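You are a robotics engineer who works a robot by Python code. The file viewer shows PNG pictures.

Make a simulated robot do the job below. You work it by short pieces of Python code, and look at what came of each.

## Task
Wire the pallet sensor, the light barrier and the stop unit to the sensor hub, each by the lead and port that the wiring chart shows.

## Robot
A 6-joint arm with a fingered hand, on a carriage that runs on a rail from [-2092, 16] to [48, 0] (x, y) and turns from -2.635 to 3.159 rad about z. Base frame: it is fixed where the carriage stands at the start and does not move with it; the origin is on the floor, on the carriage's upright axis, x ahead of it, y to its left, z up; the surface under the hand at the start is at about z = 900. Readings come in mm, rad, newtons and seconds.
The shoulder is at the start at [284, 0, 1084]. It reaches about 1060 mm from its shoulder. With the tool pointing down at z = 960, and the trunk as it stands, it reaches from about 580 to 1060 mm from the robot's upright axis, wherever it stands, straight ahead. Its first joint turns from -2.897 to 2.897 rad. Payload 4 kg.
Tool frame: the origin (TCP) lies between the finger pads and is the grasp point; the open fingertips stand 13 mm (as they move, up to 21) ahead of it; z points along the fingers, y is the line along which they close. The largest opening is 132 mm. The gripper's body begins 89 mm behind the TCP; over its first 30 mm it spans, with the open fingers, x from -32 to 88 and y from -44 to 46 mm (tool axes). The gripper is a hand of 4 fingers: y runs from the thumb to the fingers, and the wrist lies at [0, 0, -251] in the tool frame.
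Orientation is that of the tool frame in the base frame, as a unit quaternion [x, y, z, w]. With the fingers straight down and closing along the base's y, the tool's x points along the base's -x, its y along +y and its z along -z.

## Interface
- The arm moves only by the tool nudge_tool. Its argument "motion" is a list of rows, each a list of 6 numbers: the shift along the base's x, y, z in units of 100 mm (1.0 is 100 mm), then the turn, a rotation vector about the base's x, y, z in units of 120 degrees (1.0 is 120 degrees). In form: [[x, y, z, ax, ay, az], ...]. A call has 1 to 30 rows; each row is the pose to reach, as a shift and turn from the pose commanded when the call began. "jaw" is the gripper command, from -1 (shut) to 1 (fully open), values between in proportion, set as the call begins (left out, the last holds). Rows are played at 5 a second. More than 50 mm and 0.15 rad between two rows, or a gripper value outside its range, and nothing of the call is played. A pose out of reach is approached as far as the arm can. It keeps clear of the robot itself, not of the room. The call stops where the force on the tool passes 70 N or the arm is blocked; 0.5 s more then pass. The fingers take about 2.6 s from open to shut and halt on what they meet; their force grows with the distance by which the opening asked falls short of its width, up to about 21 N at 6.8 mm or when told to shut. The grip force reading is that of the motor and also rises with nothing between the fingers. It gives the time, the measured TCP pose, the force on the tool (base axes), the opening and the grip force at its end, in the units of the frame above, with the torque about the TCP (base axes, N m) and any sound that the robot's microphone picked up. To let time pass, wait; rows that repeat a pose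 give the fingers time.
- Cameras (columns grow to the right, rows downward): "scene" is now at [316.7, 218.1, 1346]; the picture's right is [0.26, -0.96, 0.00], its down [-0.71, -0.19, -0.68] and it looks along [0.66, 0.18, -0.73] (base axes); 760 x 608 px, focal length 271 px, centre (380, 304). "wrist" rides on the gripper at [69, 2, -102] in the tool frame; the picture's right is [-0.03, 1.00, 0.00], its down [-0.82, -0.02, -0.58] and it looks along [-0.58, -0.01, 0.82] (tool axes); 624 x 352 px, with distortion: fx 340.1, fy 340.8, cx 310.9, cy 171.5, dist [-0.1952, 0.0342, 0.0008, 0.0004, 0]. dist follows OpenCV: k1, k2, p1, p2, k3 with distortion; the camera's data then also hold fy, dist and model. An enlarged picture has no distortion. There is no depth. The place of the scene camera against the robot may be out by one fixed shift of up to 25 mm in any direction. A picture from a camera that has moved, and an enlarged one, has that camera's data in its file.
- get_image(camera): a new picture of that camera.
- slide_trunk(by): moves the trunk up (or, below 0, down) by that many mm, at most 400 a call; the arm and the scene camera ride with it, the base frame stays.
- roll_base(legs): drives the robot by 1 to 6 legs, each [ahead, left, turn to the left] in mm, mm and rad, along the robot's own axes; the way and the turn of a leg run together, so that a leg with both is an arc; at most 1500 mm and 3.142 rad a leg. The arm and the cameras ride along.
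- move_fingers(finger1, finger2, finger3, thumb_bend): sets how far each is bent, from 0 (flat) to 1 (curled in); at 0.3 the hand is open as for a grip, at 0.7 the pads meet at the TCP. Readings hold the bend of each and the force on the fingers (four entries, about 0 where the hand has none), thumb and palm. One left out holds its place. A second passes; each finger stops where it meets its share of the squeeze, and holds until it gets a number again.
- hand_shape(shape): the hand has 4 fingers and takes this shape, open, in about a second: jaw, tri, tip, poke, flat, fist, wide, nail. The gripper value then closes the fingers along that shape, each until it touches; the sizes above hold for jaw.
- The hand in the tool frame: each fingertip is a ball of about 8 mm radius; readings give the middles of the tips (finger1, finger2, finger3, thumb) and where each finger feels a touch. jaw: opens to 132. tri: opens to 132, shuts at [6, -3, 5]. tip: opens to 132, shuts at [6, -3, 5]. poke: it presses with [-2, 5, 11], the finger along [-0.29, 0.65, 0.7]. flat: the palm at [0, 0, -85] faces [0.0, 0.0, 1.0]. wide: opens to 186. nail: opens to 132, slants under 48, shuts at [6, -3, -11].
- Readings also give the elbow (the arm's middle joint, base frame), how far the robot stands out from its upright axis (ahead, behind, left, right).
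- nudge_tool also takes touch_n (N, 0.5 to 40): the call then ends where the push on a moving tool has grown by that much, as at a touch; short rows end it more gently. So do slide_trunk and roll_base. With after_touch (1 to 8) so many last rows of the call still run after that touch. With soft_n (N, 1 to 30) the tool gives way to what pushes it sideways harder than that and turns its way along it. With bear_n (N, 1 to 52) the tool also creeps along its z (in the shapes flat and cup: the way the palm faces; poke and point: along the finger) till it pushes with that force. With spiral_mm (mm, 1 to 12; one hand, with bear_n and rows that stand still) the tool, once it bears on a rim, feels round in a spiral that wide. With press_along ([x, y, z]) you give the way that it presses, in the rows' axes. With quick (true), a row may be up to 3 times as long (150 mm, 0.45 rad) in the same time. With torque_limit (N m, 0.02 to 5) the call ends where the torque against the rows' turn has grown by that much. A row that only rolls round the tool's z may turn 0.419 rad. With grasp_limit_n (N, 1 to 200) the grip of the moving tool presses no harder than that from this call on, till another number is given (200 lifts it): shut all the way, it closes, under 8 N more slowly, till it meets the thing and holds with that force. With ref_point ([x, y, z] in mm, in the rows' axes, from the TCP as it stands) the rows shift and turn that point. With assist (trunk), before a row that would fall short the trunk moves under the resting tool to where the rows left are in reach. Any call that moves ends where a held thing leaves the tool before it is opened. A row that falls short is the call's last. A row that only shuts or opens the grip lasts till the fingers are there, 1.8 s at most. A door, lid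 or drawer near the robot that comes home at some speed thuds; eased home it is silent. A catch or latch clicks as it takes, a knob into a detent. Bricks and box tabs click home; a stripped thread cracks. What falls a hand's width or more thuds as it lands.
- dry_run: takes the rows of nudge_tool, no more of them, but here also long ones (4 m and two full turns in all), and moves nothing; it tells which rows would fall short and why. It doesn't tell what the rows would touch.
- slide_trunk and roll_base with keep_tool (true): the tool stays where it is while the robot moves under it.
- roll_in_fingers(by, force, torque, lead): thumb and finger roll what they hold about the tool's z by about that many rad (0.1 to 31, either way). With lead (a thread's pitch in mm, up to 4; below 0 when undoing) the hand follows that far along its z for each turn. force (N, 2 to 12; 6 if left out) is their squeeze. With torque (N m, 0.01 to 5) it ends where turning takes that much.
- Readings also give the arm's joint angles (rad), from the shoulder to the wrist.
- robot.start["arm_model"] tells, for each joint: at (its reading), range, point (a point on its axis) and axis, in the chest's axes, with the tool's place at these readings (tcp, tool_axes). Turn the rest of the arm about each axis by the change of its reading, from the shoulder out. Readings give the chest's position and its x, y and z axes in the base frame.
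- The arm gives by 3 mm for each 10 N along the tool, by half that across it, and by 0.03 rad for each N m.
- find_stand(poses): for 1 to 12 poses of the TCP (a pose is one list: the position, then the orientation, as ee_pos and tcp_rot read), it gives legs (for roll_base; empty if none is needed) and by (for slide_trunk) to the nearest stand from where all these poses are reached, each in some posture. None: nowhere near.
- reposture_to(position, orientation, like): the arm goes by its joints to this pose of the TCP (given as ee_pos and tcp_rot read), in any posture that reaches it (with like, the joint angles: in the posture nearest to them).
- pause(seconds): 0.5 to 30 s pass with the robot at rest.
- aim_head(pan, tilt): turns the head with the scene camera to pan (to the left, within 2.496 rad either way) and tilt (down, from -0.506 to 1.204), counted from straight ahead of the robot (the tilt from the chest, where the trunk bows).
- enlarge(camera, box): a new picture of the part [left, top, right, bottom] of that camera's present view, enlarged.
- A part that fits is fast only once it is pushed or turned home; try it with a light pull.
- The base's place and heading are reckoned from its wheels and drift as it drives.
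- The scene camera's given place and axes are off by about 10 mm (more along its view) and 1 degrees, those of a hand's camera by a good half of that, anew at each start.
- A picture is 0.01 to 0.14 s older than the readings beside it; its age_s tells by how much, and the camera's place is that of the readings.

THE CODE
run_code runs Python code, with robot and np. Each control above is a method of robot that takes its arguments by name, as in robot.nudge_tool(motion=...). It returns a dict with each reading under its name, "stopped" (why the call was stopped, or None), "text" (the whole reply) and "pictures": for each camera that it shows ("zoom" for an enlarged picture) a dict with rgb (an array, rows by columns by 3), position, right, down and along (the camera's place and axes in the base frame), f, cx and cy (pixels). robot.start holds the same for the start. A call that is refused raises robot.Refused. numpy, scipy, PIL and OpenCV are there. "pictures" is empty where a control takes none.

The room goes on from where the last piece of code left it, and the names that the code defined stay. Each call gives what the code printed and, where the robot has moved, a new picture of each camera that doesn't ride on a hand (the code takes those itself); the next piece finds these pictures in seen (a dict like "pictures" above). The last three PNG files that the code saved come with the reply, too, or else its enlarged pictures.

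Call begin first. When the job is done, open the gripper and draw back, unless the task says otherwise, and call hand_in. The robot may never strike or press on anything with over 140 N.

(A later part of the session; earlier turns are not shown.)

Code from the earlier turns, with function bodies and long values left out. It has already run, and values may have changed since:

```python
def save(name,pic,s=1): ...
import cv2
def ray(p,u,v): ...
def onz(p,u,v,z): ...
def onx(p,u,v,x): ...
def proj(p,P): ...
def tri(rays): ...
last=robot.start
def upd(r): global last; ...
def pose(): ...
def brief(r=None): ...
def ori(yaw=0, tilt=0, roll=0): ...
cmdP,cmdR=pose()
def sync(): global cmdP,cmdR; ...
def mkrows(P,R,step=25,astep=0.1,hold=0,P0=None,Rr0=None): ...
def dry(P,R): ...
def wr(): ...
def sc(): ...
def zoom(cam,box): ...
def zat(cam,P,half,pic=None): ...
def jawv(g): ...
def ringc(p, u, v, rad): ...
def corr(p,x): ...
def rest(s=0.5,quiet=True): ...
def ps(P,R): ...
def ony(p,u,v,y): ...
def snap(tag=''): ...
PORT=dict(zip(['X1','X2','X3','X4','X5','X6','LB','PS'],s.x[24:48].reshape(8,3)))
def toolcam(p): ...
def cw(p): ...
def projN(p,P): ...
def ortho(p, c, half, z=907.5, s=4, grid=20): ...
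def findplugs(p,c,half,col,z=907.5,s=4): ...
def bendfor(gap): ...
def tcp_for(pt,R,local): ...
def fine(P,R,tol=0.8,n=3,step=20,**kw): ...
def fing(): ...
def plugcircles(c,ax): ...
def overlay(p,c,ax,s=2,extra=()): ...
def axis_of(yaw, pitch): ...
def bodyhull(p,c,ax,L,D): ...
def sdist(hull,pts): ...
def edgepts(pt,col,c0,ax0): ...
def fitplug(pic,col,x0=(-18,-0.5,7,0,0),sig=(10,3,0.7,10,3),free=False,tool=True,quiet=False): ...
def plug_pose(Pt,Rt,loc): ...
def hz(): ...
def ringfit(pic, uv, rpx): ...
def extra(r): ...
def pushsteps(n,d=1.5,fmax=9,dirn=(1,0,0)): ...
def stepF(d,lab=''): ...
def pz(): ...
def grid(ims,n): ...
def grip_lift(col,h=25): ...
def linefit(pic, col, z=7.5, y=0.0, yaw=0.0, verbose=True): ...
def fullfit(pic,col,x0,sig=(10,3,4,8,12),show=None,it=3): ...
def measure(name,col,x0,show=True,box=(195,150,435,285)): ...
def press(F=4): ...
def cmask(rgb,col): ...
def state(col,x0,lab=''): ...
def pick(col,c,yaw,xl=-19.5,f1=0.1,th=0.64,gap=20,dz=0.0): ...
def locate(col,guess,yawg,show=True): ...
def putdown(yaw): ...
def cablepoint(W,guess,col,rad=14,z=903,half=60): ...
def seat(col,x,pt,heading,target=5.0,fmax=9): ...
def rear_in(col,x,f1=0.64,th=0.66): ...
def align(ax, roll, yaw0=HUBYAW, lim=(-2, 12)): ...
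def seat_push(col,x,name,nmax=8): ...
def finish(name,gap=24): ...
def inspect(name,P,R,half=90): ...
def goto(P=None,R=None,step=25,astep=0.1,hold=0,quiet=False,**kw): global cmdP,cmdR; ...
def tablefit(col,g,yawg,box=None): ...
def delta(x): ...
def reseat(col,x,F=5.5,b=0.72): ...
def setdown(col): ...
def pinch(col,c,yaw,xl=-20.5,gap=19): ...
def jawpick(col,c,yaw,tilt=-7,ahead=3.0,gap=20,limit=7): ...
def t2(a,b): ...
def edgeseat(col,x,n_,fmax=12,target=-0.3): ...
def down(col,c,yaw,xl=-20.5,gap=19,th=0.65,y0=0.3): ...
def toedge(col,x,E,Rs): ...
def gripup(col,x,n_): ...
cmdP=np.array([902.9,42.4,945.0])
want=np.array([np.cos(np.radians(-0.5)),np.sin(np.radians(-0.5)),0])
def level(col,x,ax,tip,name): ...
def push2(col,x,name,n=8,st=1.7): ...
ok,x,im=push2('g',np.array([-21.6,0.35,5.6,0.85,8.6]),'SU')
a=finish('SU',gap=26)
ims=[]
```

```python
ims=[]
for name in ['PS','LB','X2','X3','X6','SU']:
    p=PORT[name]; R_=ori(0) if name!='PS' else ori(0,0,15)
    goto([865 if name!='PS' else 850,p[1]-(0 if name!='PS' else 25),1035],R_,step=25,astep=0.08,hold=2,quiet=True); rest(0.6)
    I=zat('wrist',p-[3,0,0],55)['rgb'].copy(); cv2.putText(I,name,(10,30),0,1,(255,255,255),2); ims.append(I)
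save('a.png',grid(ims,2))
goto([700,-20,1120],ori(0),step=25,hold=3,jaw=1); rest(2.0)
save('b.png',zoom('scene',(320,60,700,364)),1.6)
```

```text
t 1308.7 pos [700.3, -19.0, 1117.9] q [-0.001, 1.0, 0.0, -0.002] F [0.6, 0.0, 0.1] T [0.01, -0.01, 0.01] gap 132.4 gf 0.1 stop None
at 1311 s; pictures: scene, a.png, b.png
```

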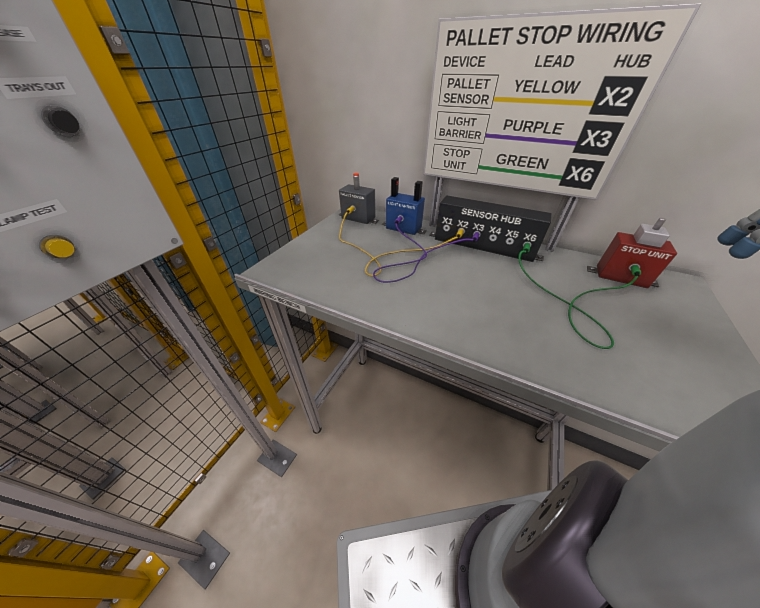

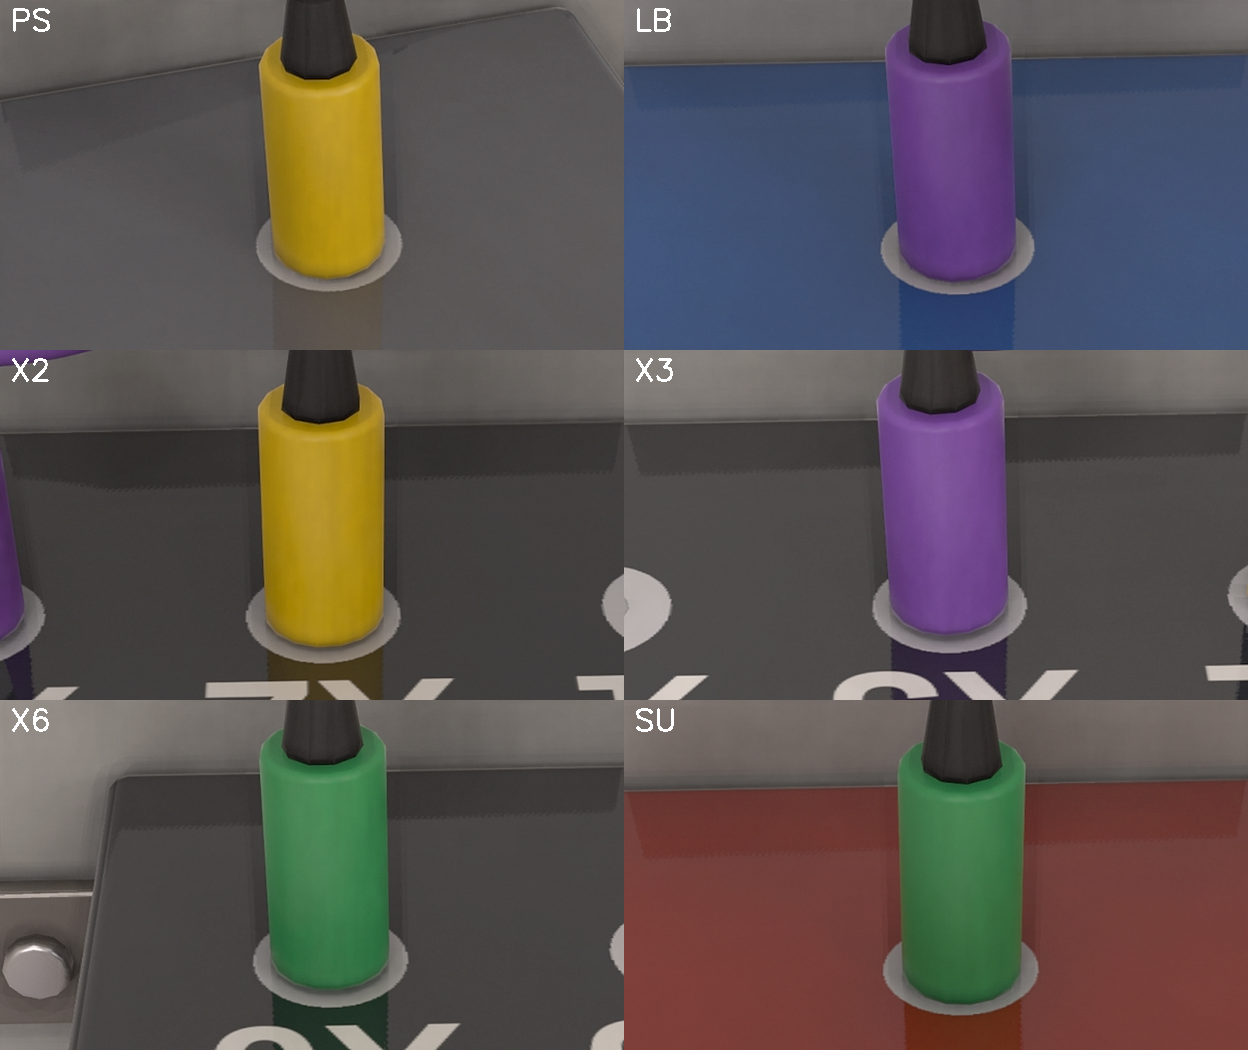

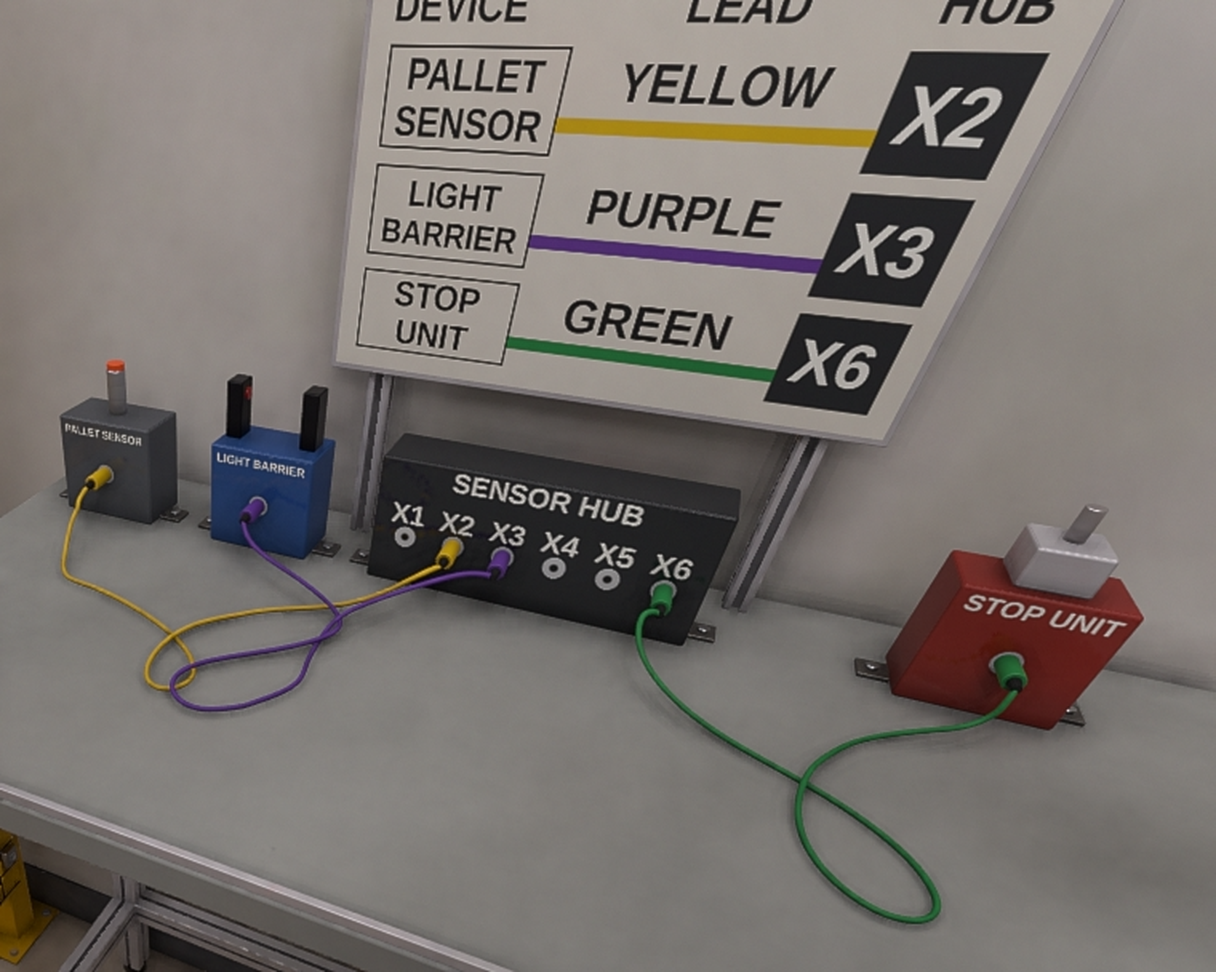

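```python
def around(name,col,roll,gap=21):
    Rg=ori(-0.5,0,roll); locg=np.array([-21,0.4,5.3]); c=PORT[name]+[-14.7,0,0.3]
    Pt=tcp_for(c,Rg,locg)
    goto([850,Pt[1]-25*np.sin(np.radians(roll))/0.44,1035],Rg,step=25,astep=0.08,jaw=jawv(gap),hold=4,quiet=True)
    goto(Pt+Rg.apply([4,0,-40]),step=15,hold=1,quiet=True)
    goto(Pt+Rg.apply([1,0,-14]),step=6,hold=2,quiet=True); rest(0.5)
    x,ax,tip,im=state(col,(*(locg+[-1,0,14]),0,0),'over'); e=x[:3]-locg
    goto(cmdP+cmdR.apply(e),step=2,touch_n=4,quiet=True); goto(hold=2,quiet=True)
    x=np.array([*locg,0,0])
    for i in range(4):
        rest(0.5); x,ax,tip,im=state(col,x,'around'); e=x[:3]-locg
        if abs(e[0])<1.3 and abs(e[1])<0.6 and abs(e[2])<0.8: break
        goto(cmdP+cmdR.apply(np.clip(e,-3,3))*0.8,hold=2,quiet=True)
    brief(); return x,ax,tip,im
x,ax,tip,im=around('X3','p',26); save('a.png',im); save('b.png',wr(),2)
```

```text
over t 1318.5 ff [0.1, 0.0, 0.0, 0.0] tips [[-17.9, 18.0, 5.6], [-18.3, -18.2, 5.1]] touch None full [-20.6   -0.24  16.38   0.97   1.11] n 60 med 0.23 tip [-43.74   0.15  16.83]
around t 1321.3 ff [0.0, 0.0, 0.0, 0.0] tips [[-17.9, 18.0, 5.6], [-18.3, -18.2, 5.1]] touch None full [-21.54   0.45   4.93   0.97   1.03] n 60 med 0.23 tip [-44.68   0.84   5.35]
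t 1321.3 pos [893.7, 392.3, 949.7] q [0.001, 0.975, 0.222, 0.001] F [0.3, 0.7, -1.0] T [-0.03, 0.01, 0.03] gap 20.9 gf 0.1 stop None
at 1321 s; pictures: scene, a.png, b.png
```

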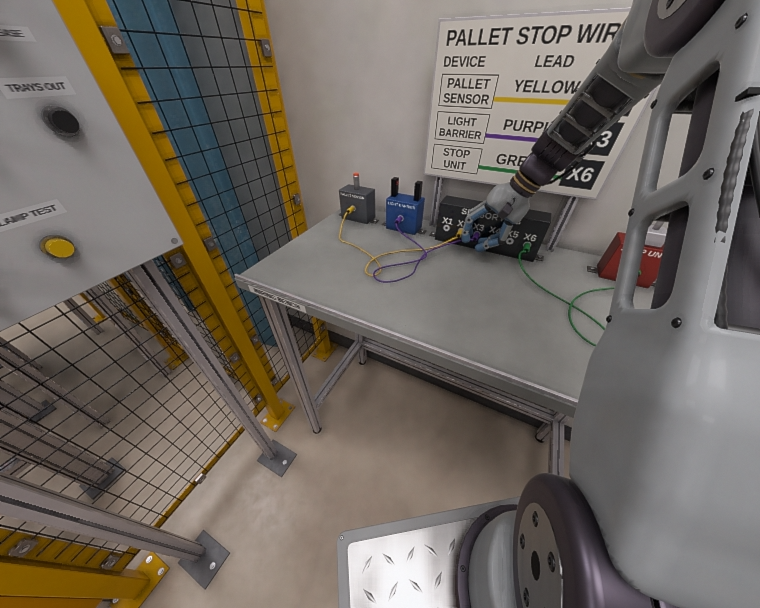

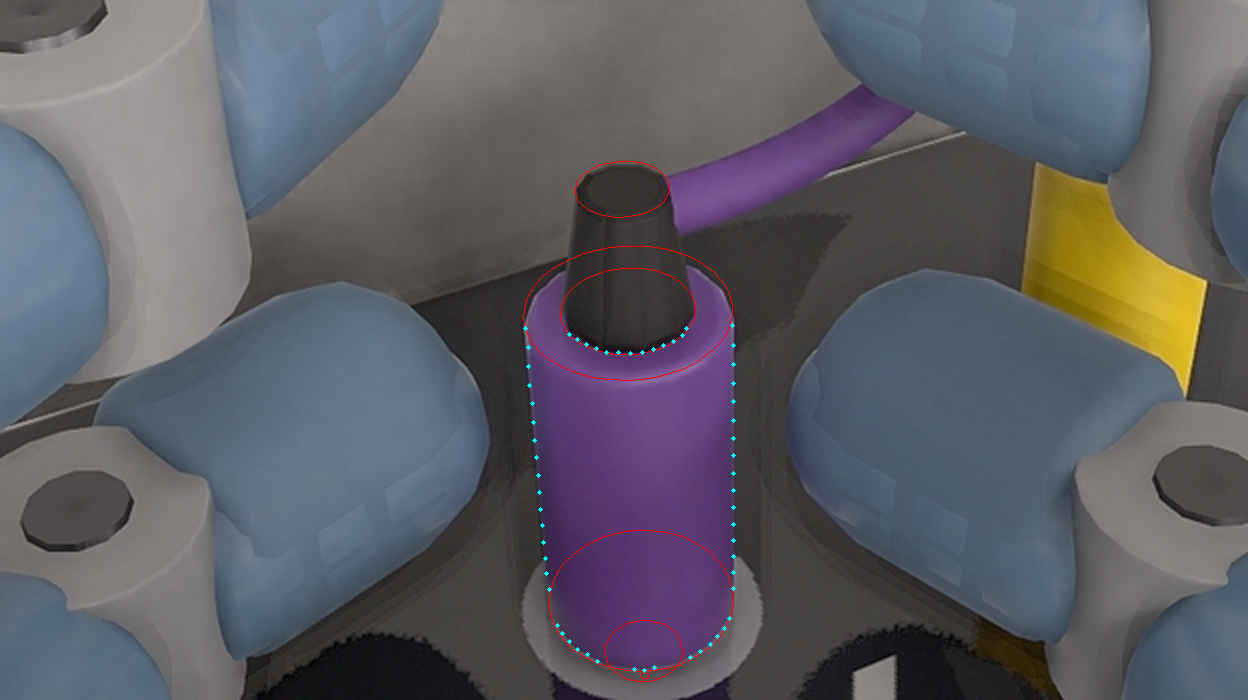

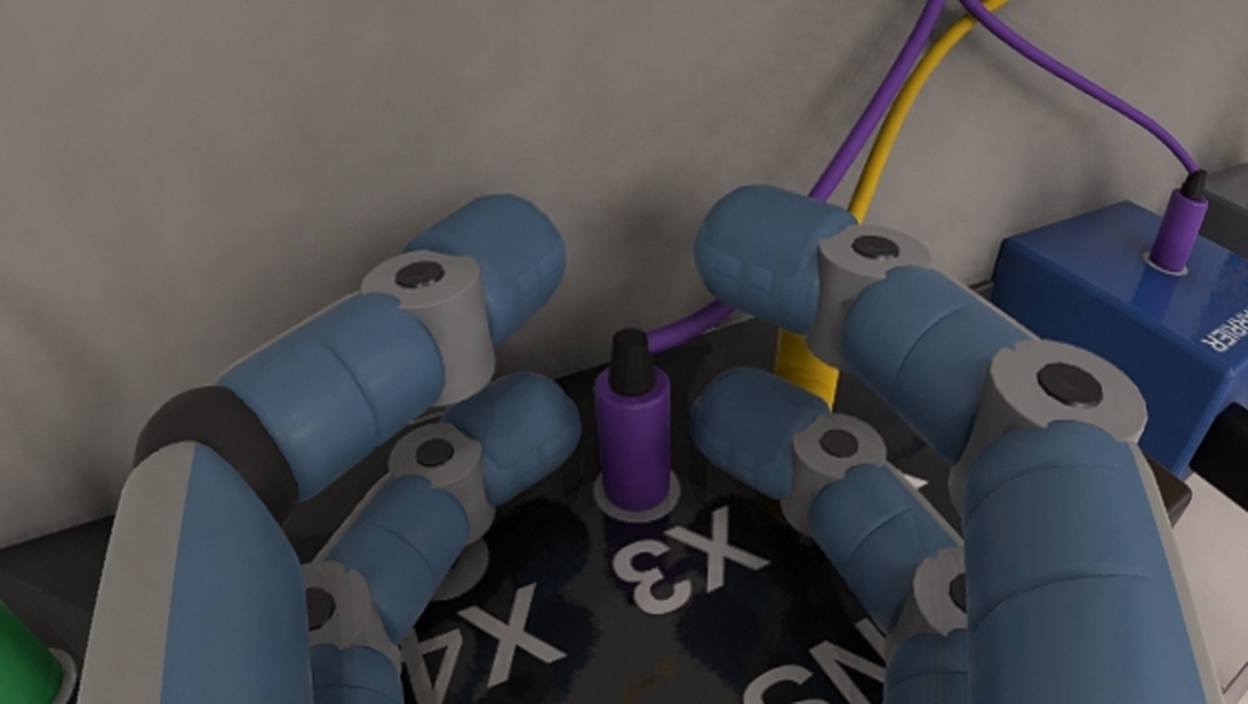

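```python
def presshome(col,x,gap=21,fmax=13.5):
    box=(265,215,375,277); ims=[zoom('wrist',box)['rgb']]
    goto(jaw=-1,hold=6,grasp_limit_n=200,quiet=True); x,ax,tip,im=state(col,x,'grip'); d=delta(x)
    x0=cmdP.copy()
    if tip is not None and -2.5<d<2.5:
        for i in range(9):
            F=stepF([1.2,0,0],'push')
            if F[0]<-fmax or min(last['finger forces'][1:3])<12: break
        ims.append(zoom('wrist',box)['rgb'])
        for i in range(8):
            if F[0]>-4: break
            F=stepF([-1.5 if F[0]<-7 else -0.8,0,0],'ease')
    goto(jaw=jawv(gap),hold=6,quiet=True); rest(0.5); ims.append(zoom('wrist',box)['rgb'])
    goto(cmdP+cmdR.apply([4,0,-35]),step=6,hold=1,quiet=True)
    return ims
ims=presshome('p',x); save('a.png',grid(ims,2))
goto([860,PORT['X3'][1]-15,1035],step=15,quiet=True)
goto([865,PORT['X3'][1],1035],ori(0),step=15,astep=0.08,hold=3,jaw=0.6); rest(0.8)
save('b.png',zat('wrist',PORT['X3']-[3,0,0],55))
```

```text
grip t 1323.7 ff [0.0, 19.3, 20.1, 0.0] tips [[-18.2, 11.9, 6.1], [-17.7, -11.3, 5.4]] touch [None, [-17.5, 6.5, 5.0], [-18.4, -5.7, 5.1], None] full [-21.7    1.03   4.84   0.06   0.59] n 36 med 0.35 tip [-44.85   1.05   5.07]
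   delta -1.0 ahead 3.7
push [1.2, 0, 0] cmd [894.5  389.96 951.96] pos [893.7, 392.0, 950.1] F [-0.84  0.92 -1.31] T [0.04, 0.08, 0.04] ff [20.0, 19.5] []
push [1.2, 0, 0] cmd [895.7  389.96 951.96] pos [893.9, 392.2, 950.1] F [-5.28 -0.52 -0.59] T [-0.01, 0.05, -0.04] ff [19.4, 20.6] []
push [1.2, 0, 0] cmd [896.9  389.96 951.96] pos [895.1, 392.2, 948.7] F [-9.04 -1.2  -0.26] T [0.02, 0.07, -0.03] ff [19.5, 20.7] []
push [1.2, 0, 0] cmd [898.1  389.96 951.96] pos [895.6, 391.9, 948.6] F [-10.31  -0.18   0.77] T [-0.02, 0.04, 0.0] ff [20.2, 20.1] []
push [1.2, 0, 0] cmd [899.3  389.96 951.96] pos [895.9, 391.2, 949.6] F [-13.97  -0.61  -0.1 ] T [-0.02, 0.12, 0.03] ff [19.6, 20.3] []
ease [-1.5, 0, 0] cmd [897.8  389.96 951.96] pos [895.7, 391.3, 949.4] F [-11.67  -1.1    0.44] T [0.0, 0.05, -0.04] ff [19.4, 20.6] []
ease [-1.5, 0, 0] cmd [896.3  389.96 951.96] pos [895.5, 391.2, 949.6] F [-7.91 -0.26 -1.14] T [-0.02, 0.07, 0.04] ff [19.5, 20.5] []
ease [-1.5, 0, 0] cmd [894.8  389.96 951.96] pos [894.9, 392.6, 949.6] F [-5.   -1.12 -0.25] T [-0.01, 0.03, -0.02] ff [19.6, 20.6] []
ease [-0.8, 0, 0] cmd [894.   389.96 951.96] pos [894.7, 392.5, 949.5] F [-2.03 -0.33 -0.67] T [0.04, 0.06, -0.01] ff [19.8, 20.1] []
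t 1341.1 pos [866.4, 395.3, 1034.0] q [0.0, 1.0, 0.002, 0.001] F [0.1, -0.9, -0.8] T [-0.02, -0.01, 0.01] gap 104.0 gf 0.1 stop None
at 1342 s; pictures: scene, a.png, b.png
```

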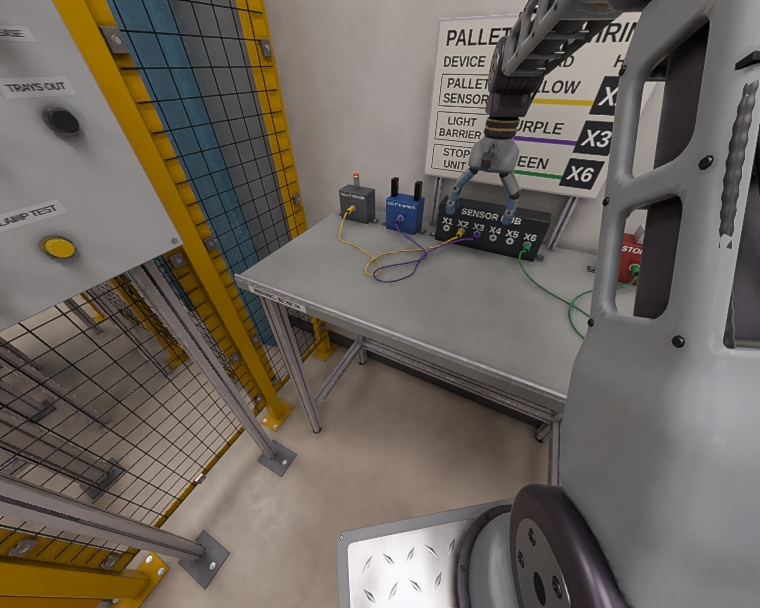

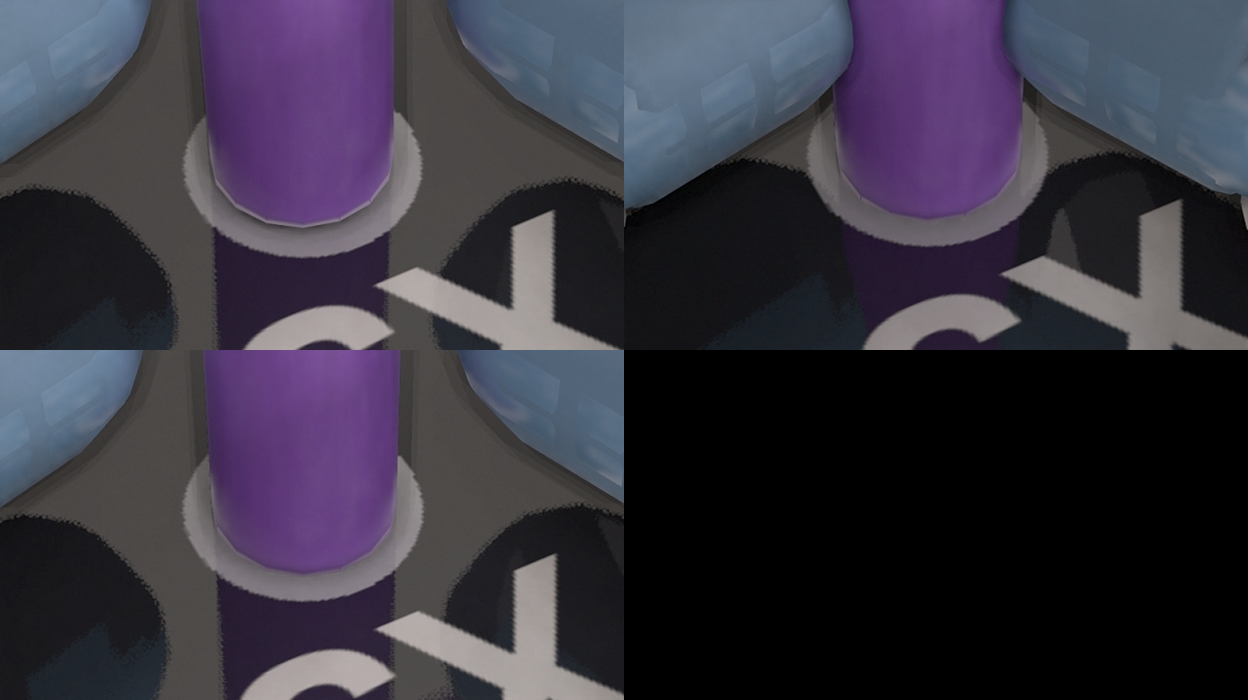

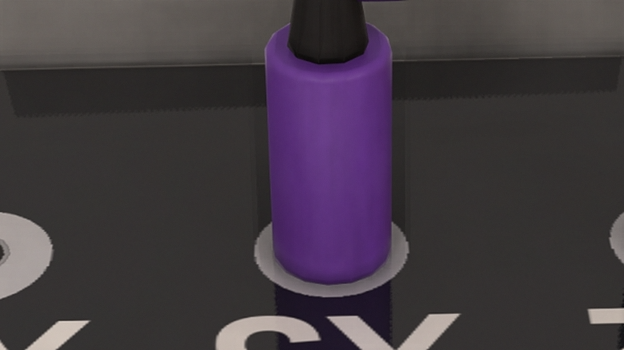

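```python
goto([865,PORT['X2'][1],1035],step=15,hold=2,quiet=True); rest(0.6)
save('a.png',zat('wrist',PORT['X2']-[3,10,0],100))
goto([780,300,1100],step=25,quiet=True)
goto([700,-20,1120],ori(0),step=25,hold=3,jaw=1); rest(3.0)
save('b.png',zoom('scene',(320,60,700,364)),1.6)
```

```text
t 1348.8 pos [699.6, -18.2, 1118.7] q [-0.001, 1.0, -0.001, -0.001] F [-0.1, -0.4, -0.3] T [-0.01, -0.01, -0.04] gap 131.6 gf 0.1 stop None
at 1352 s; pictures: scene, a.png, b.png
```

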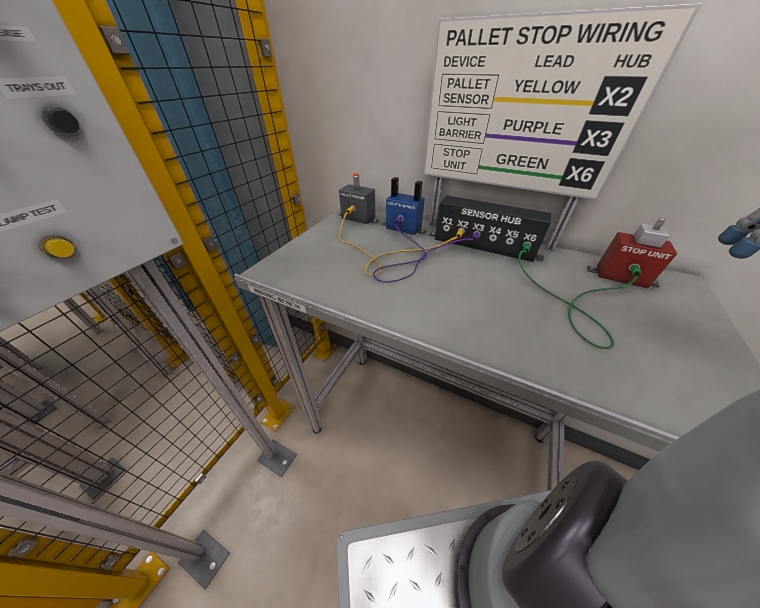

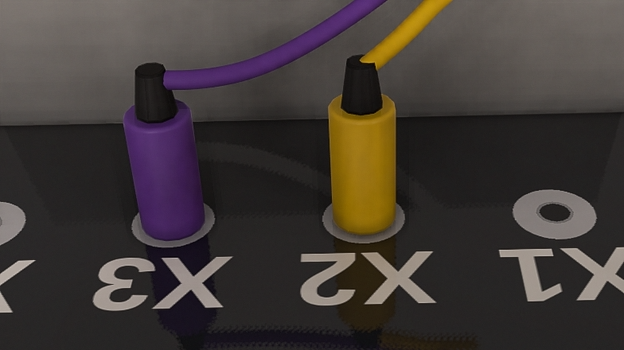

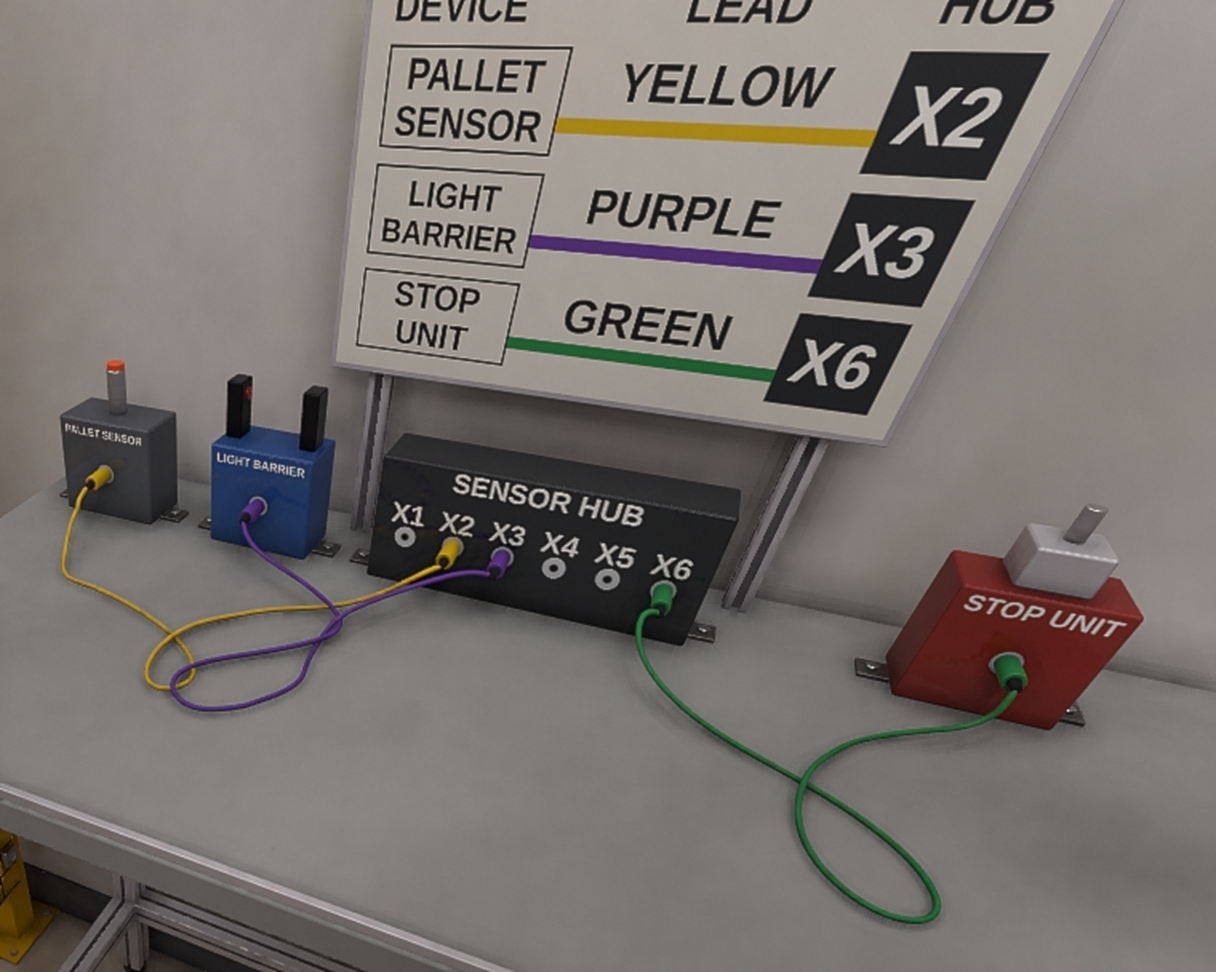

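Request:
hand_in()

```text
Handed in.
```

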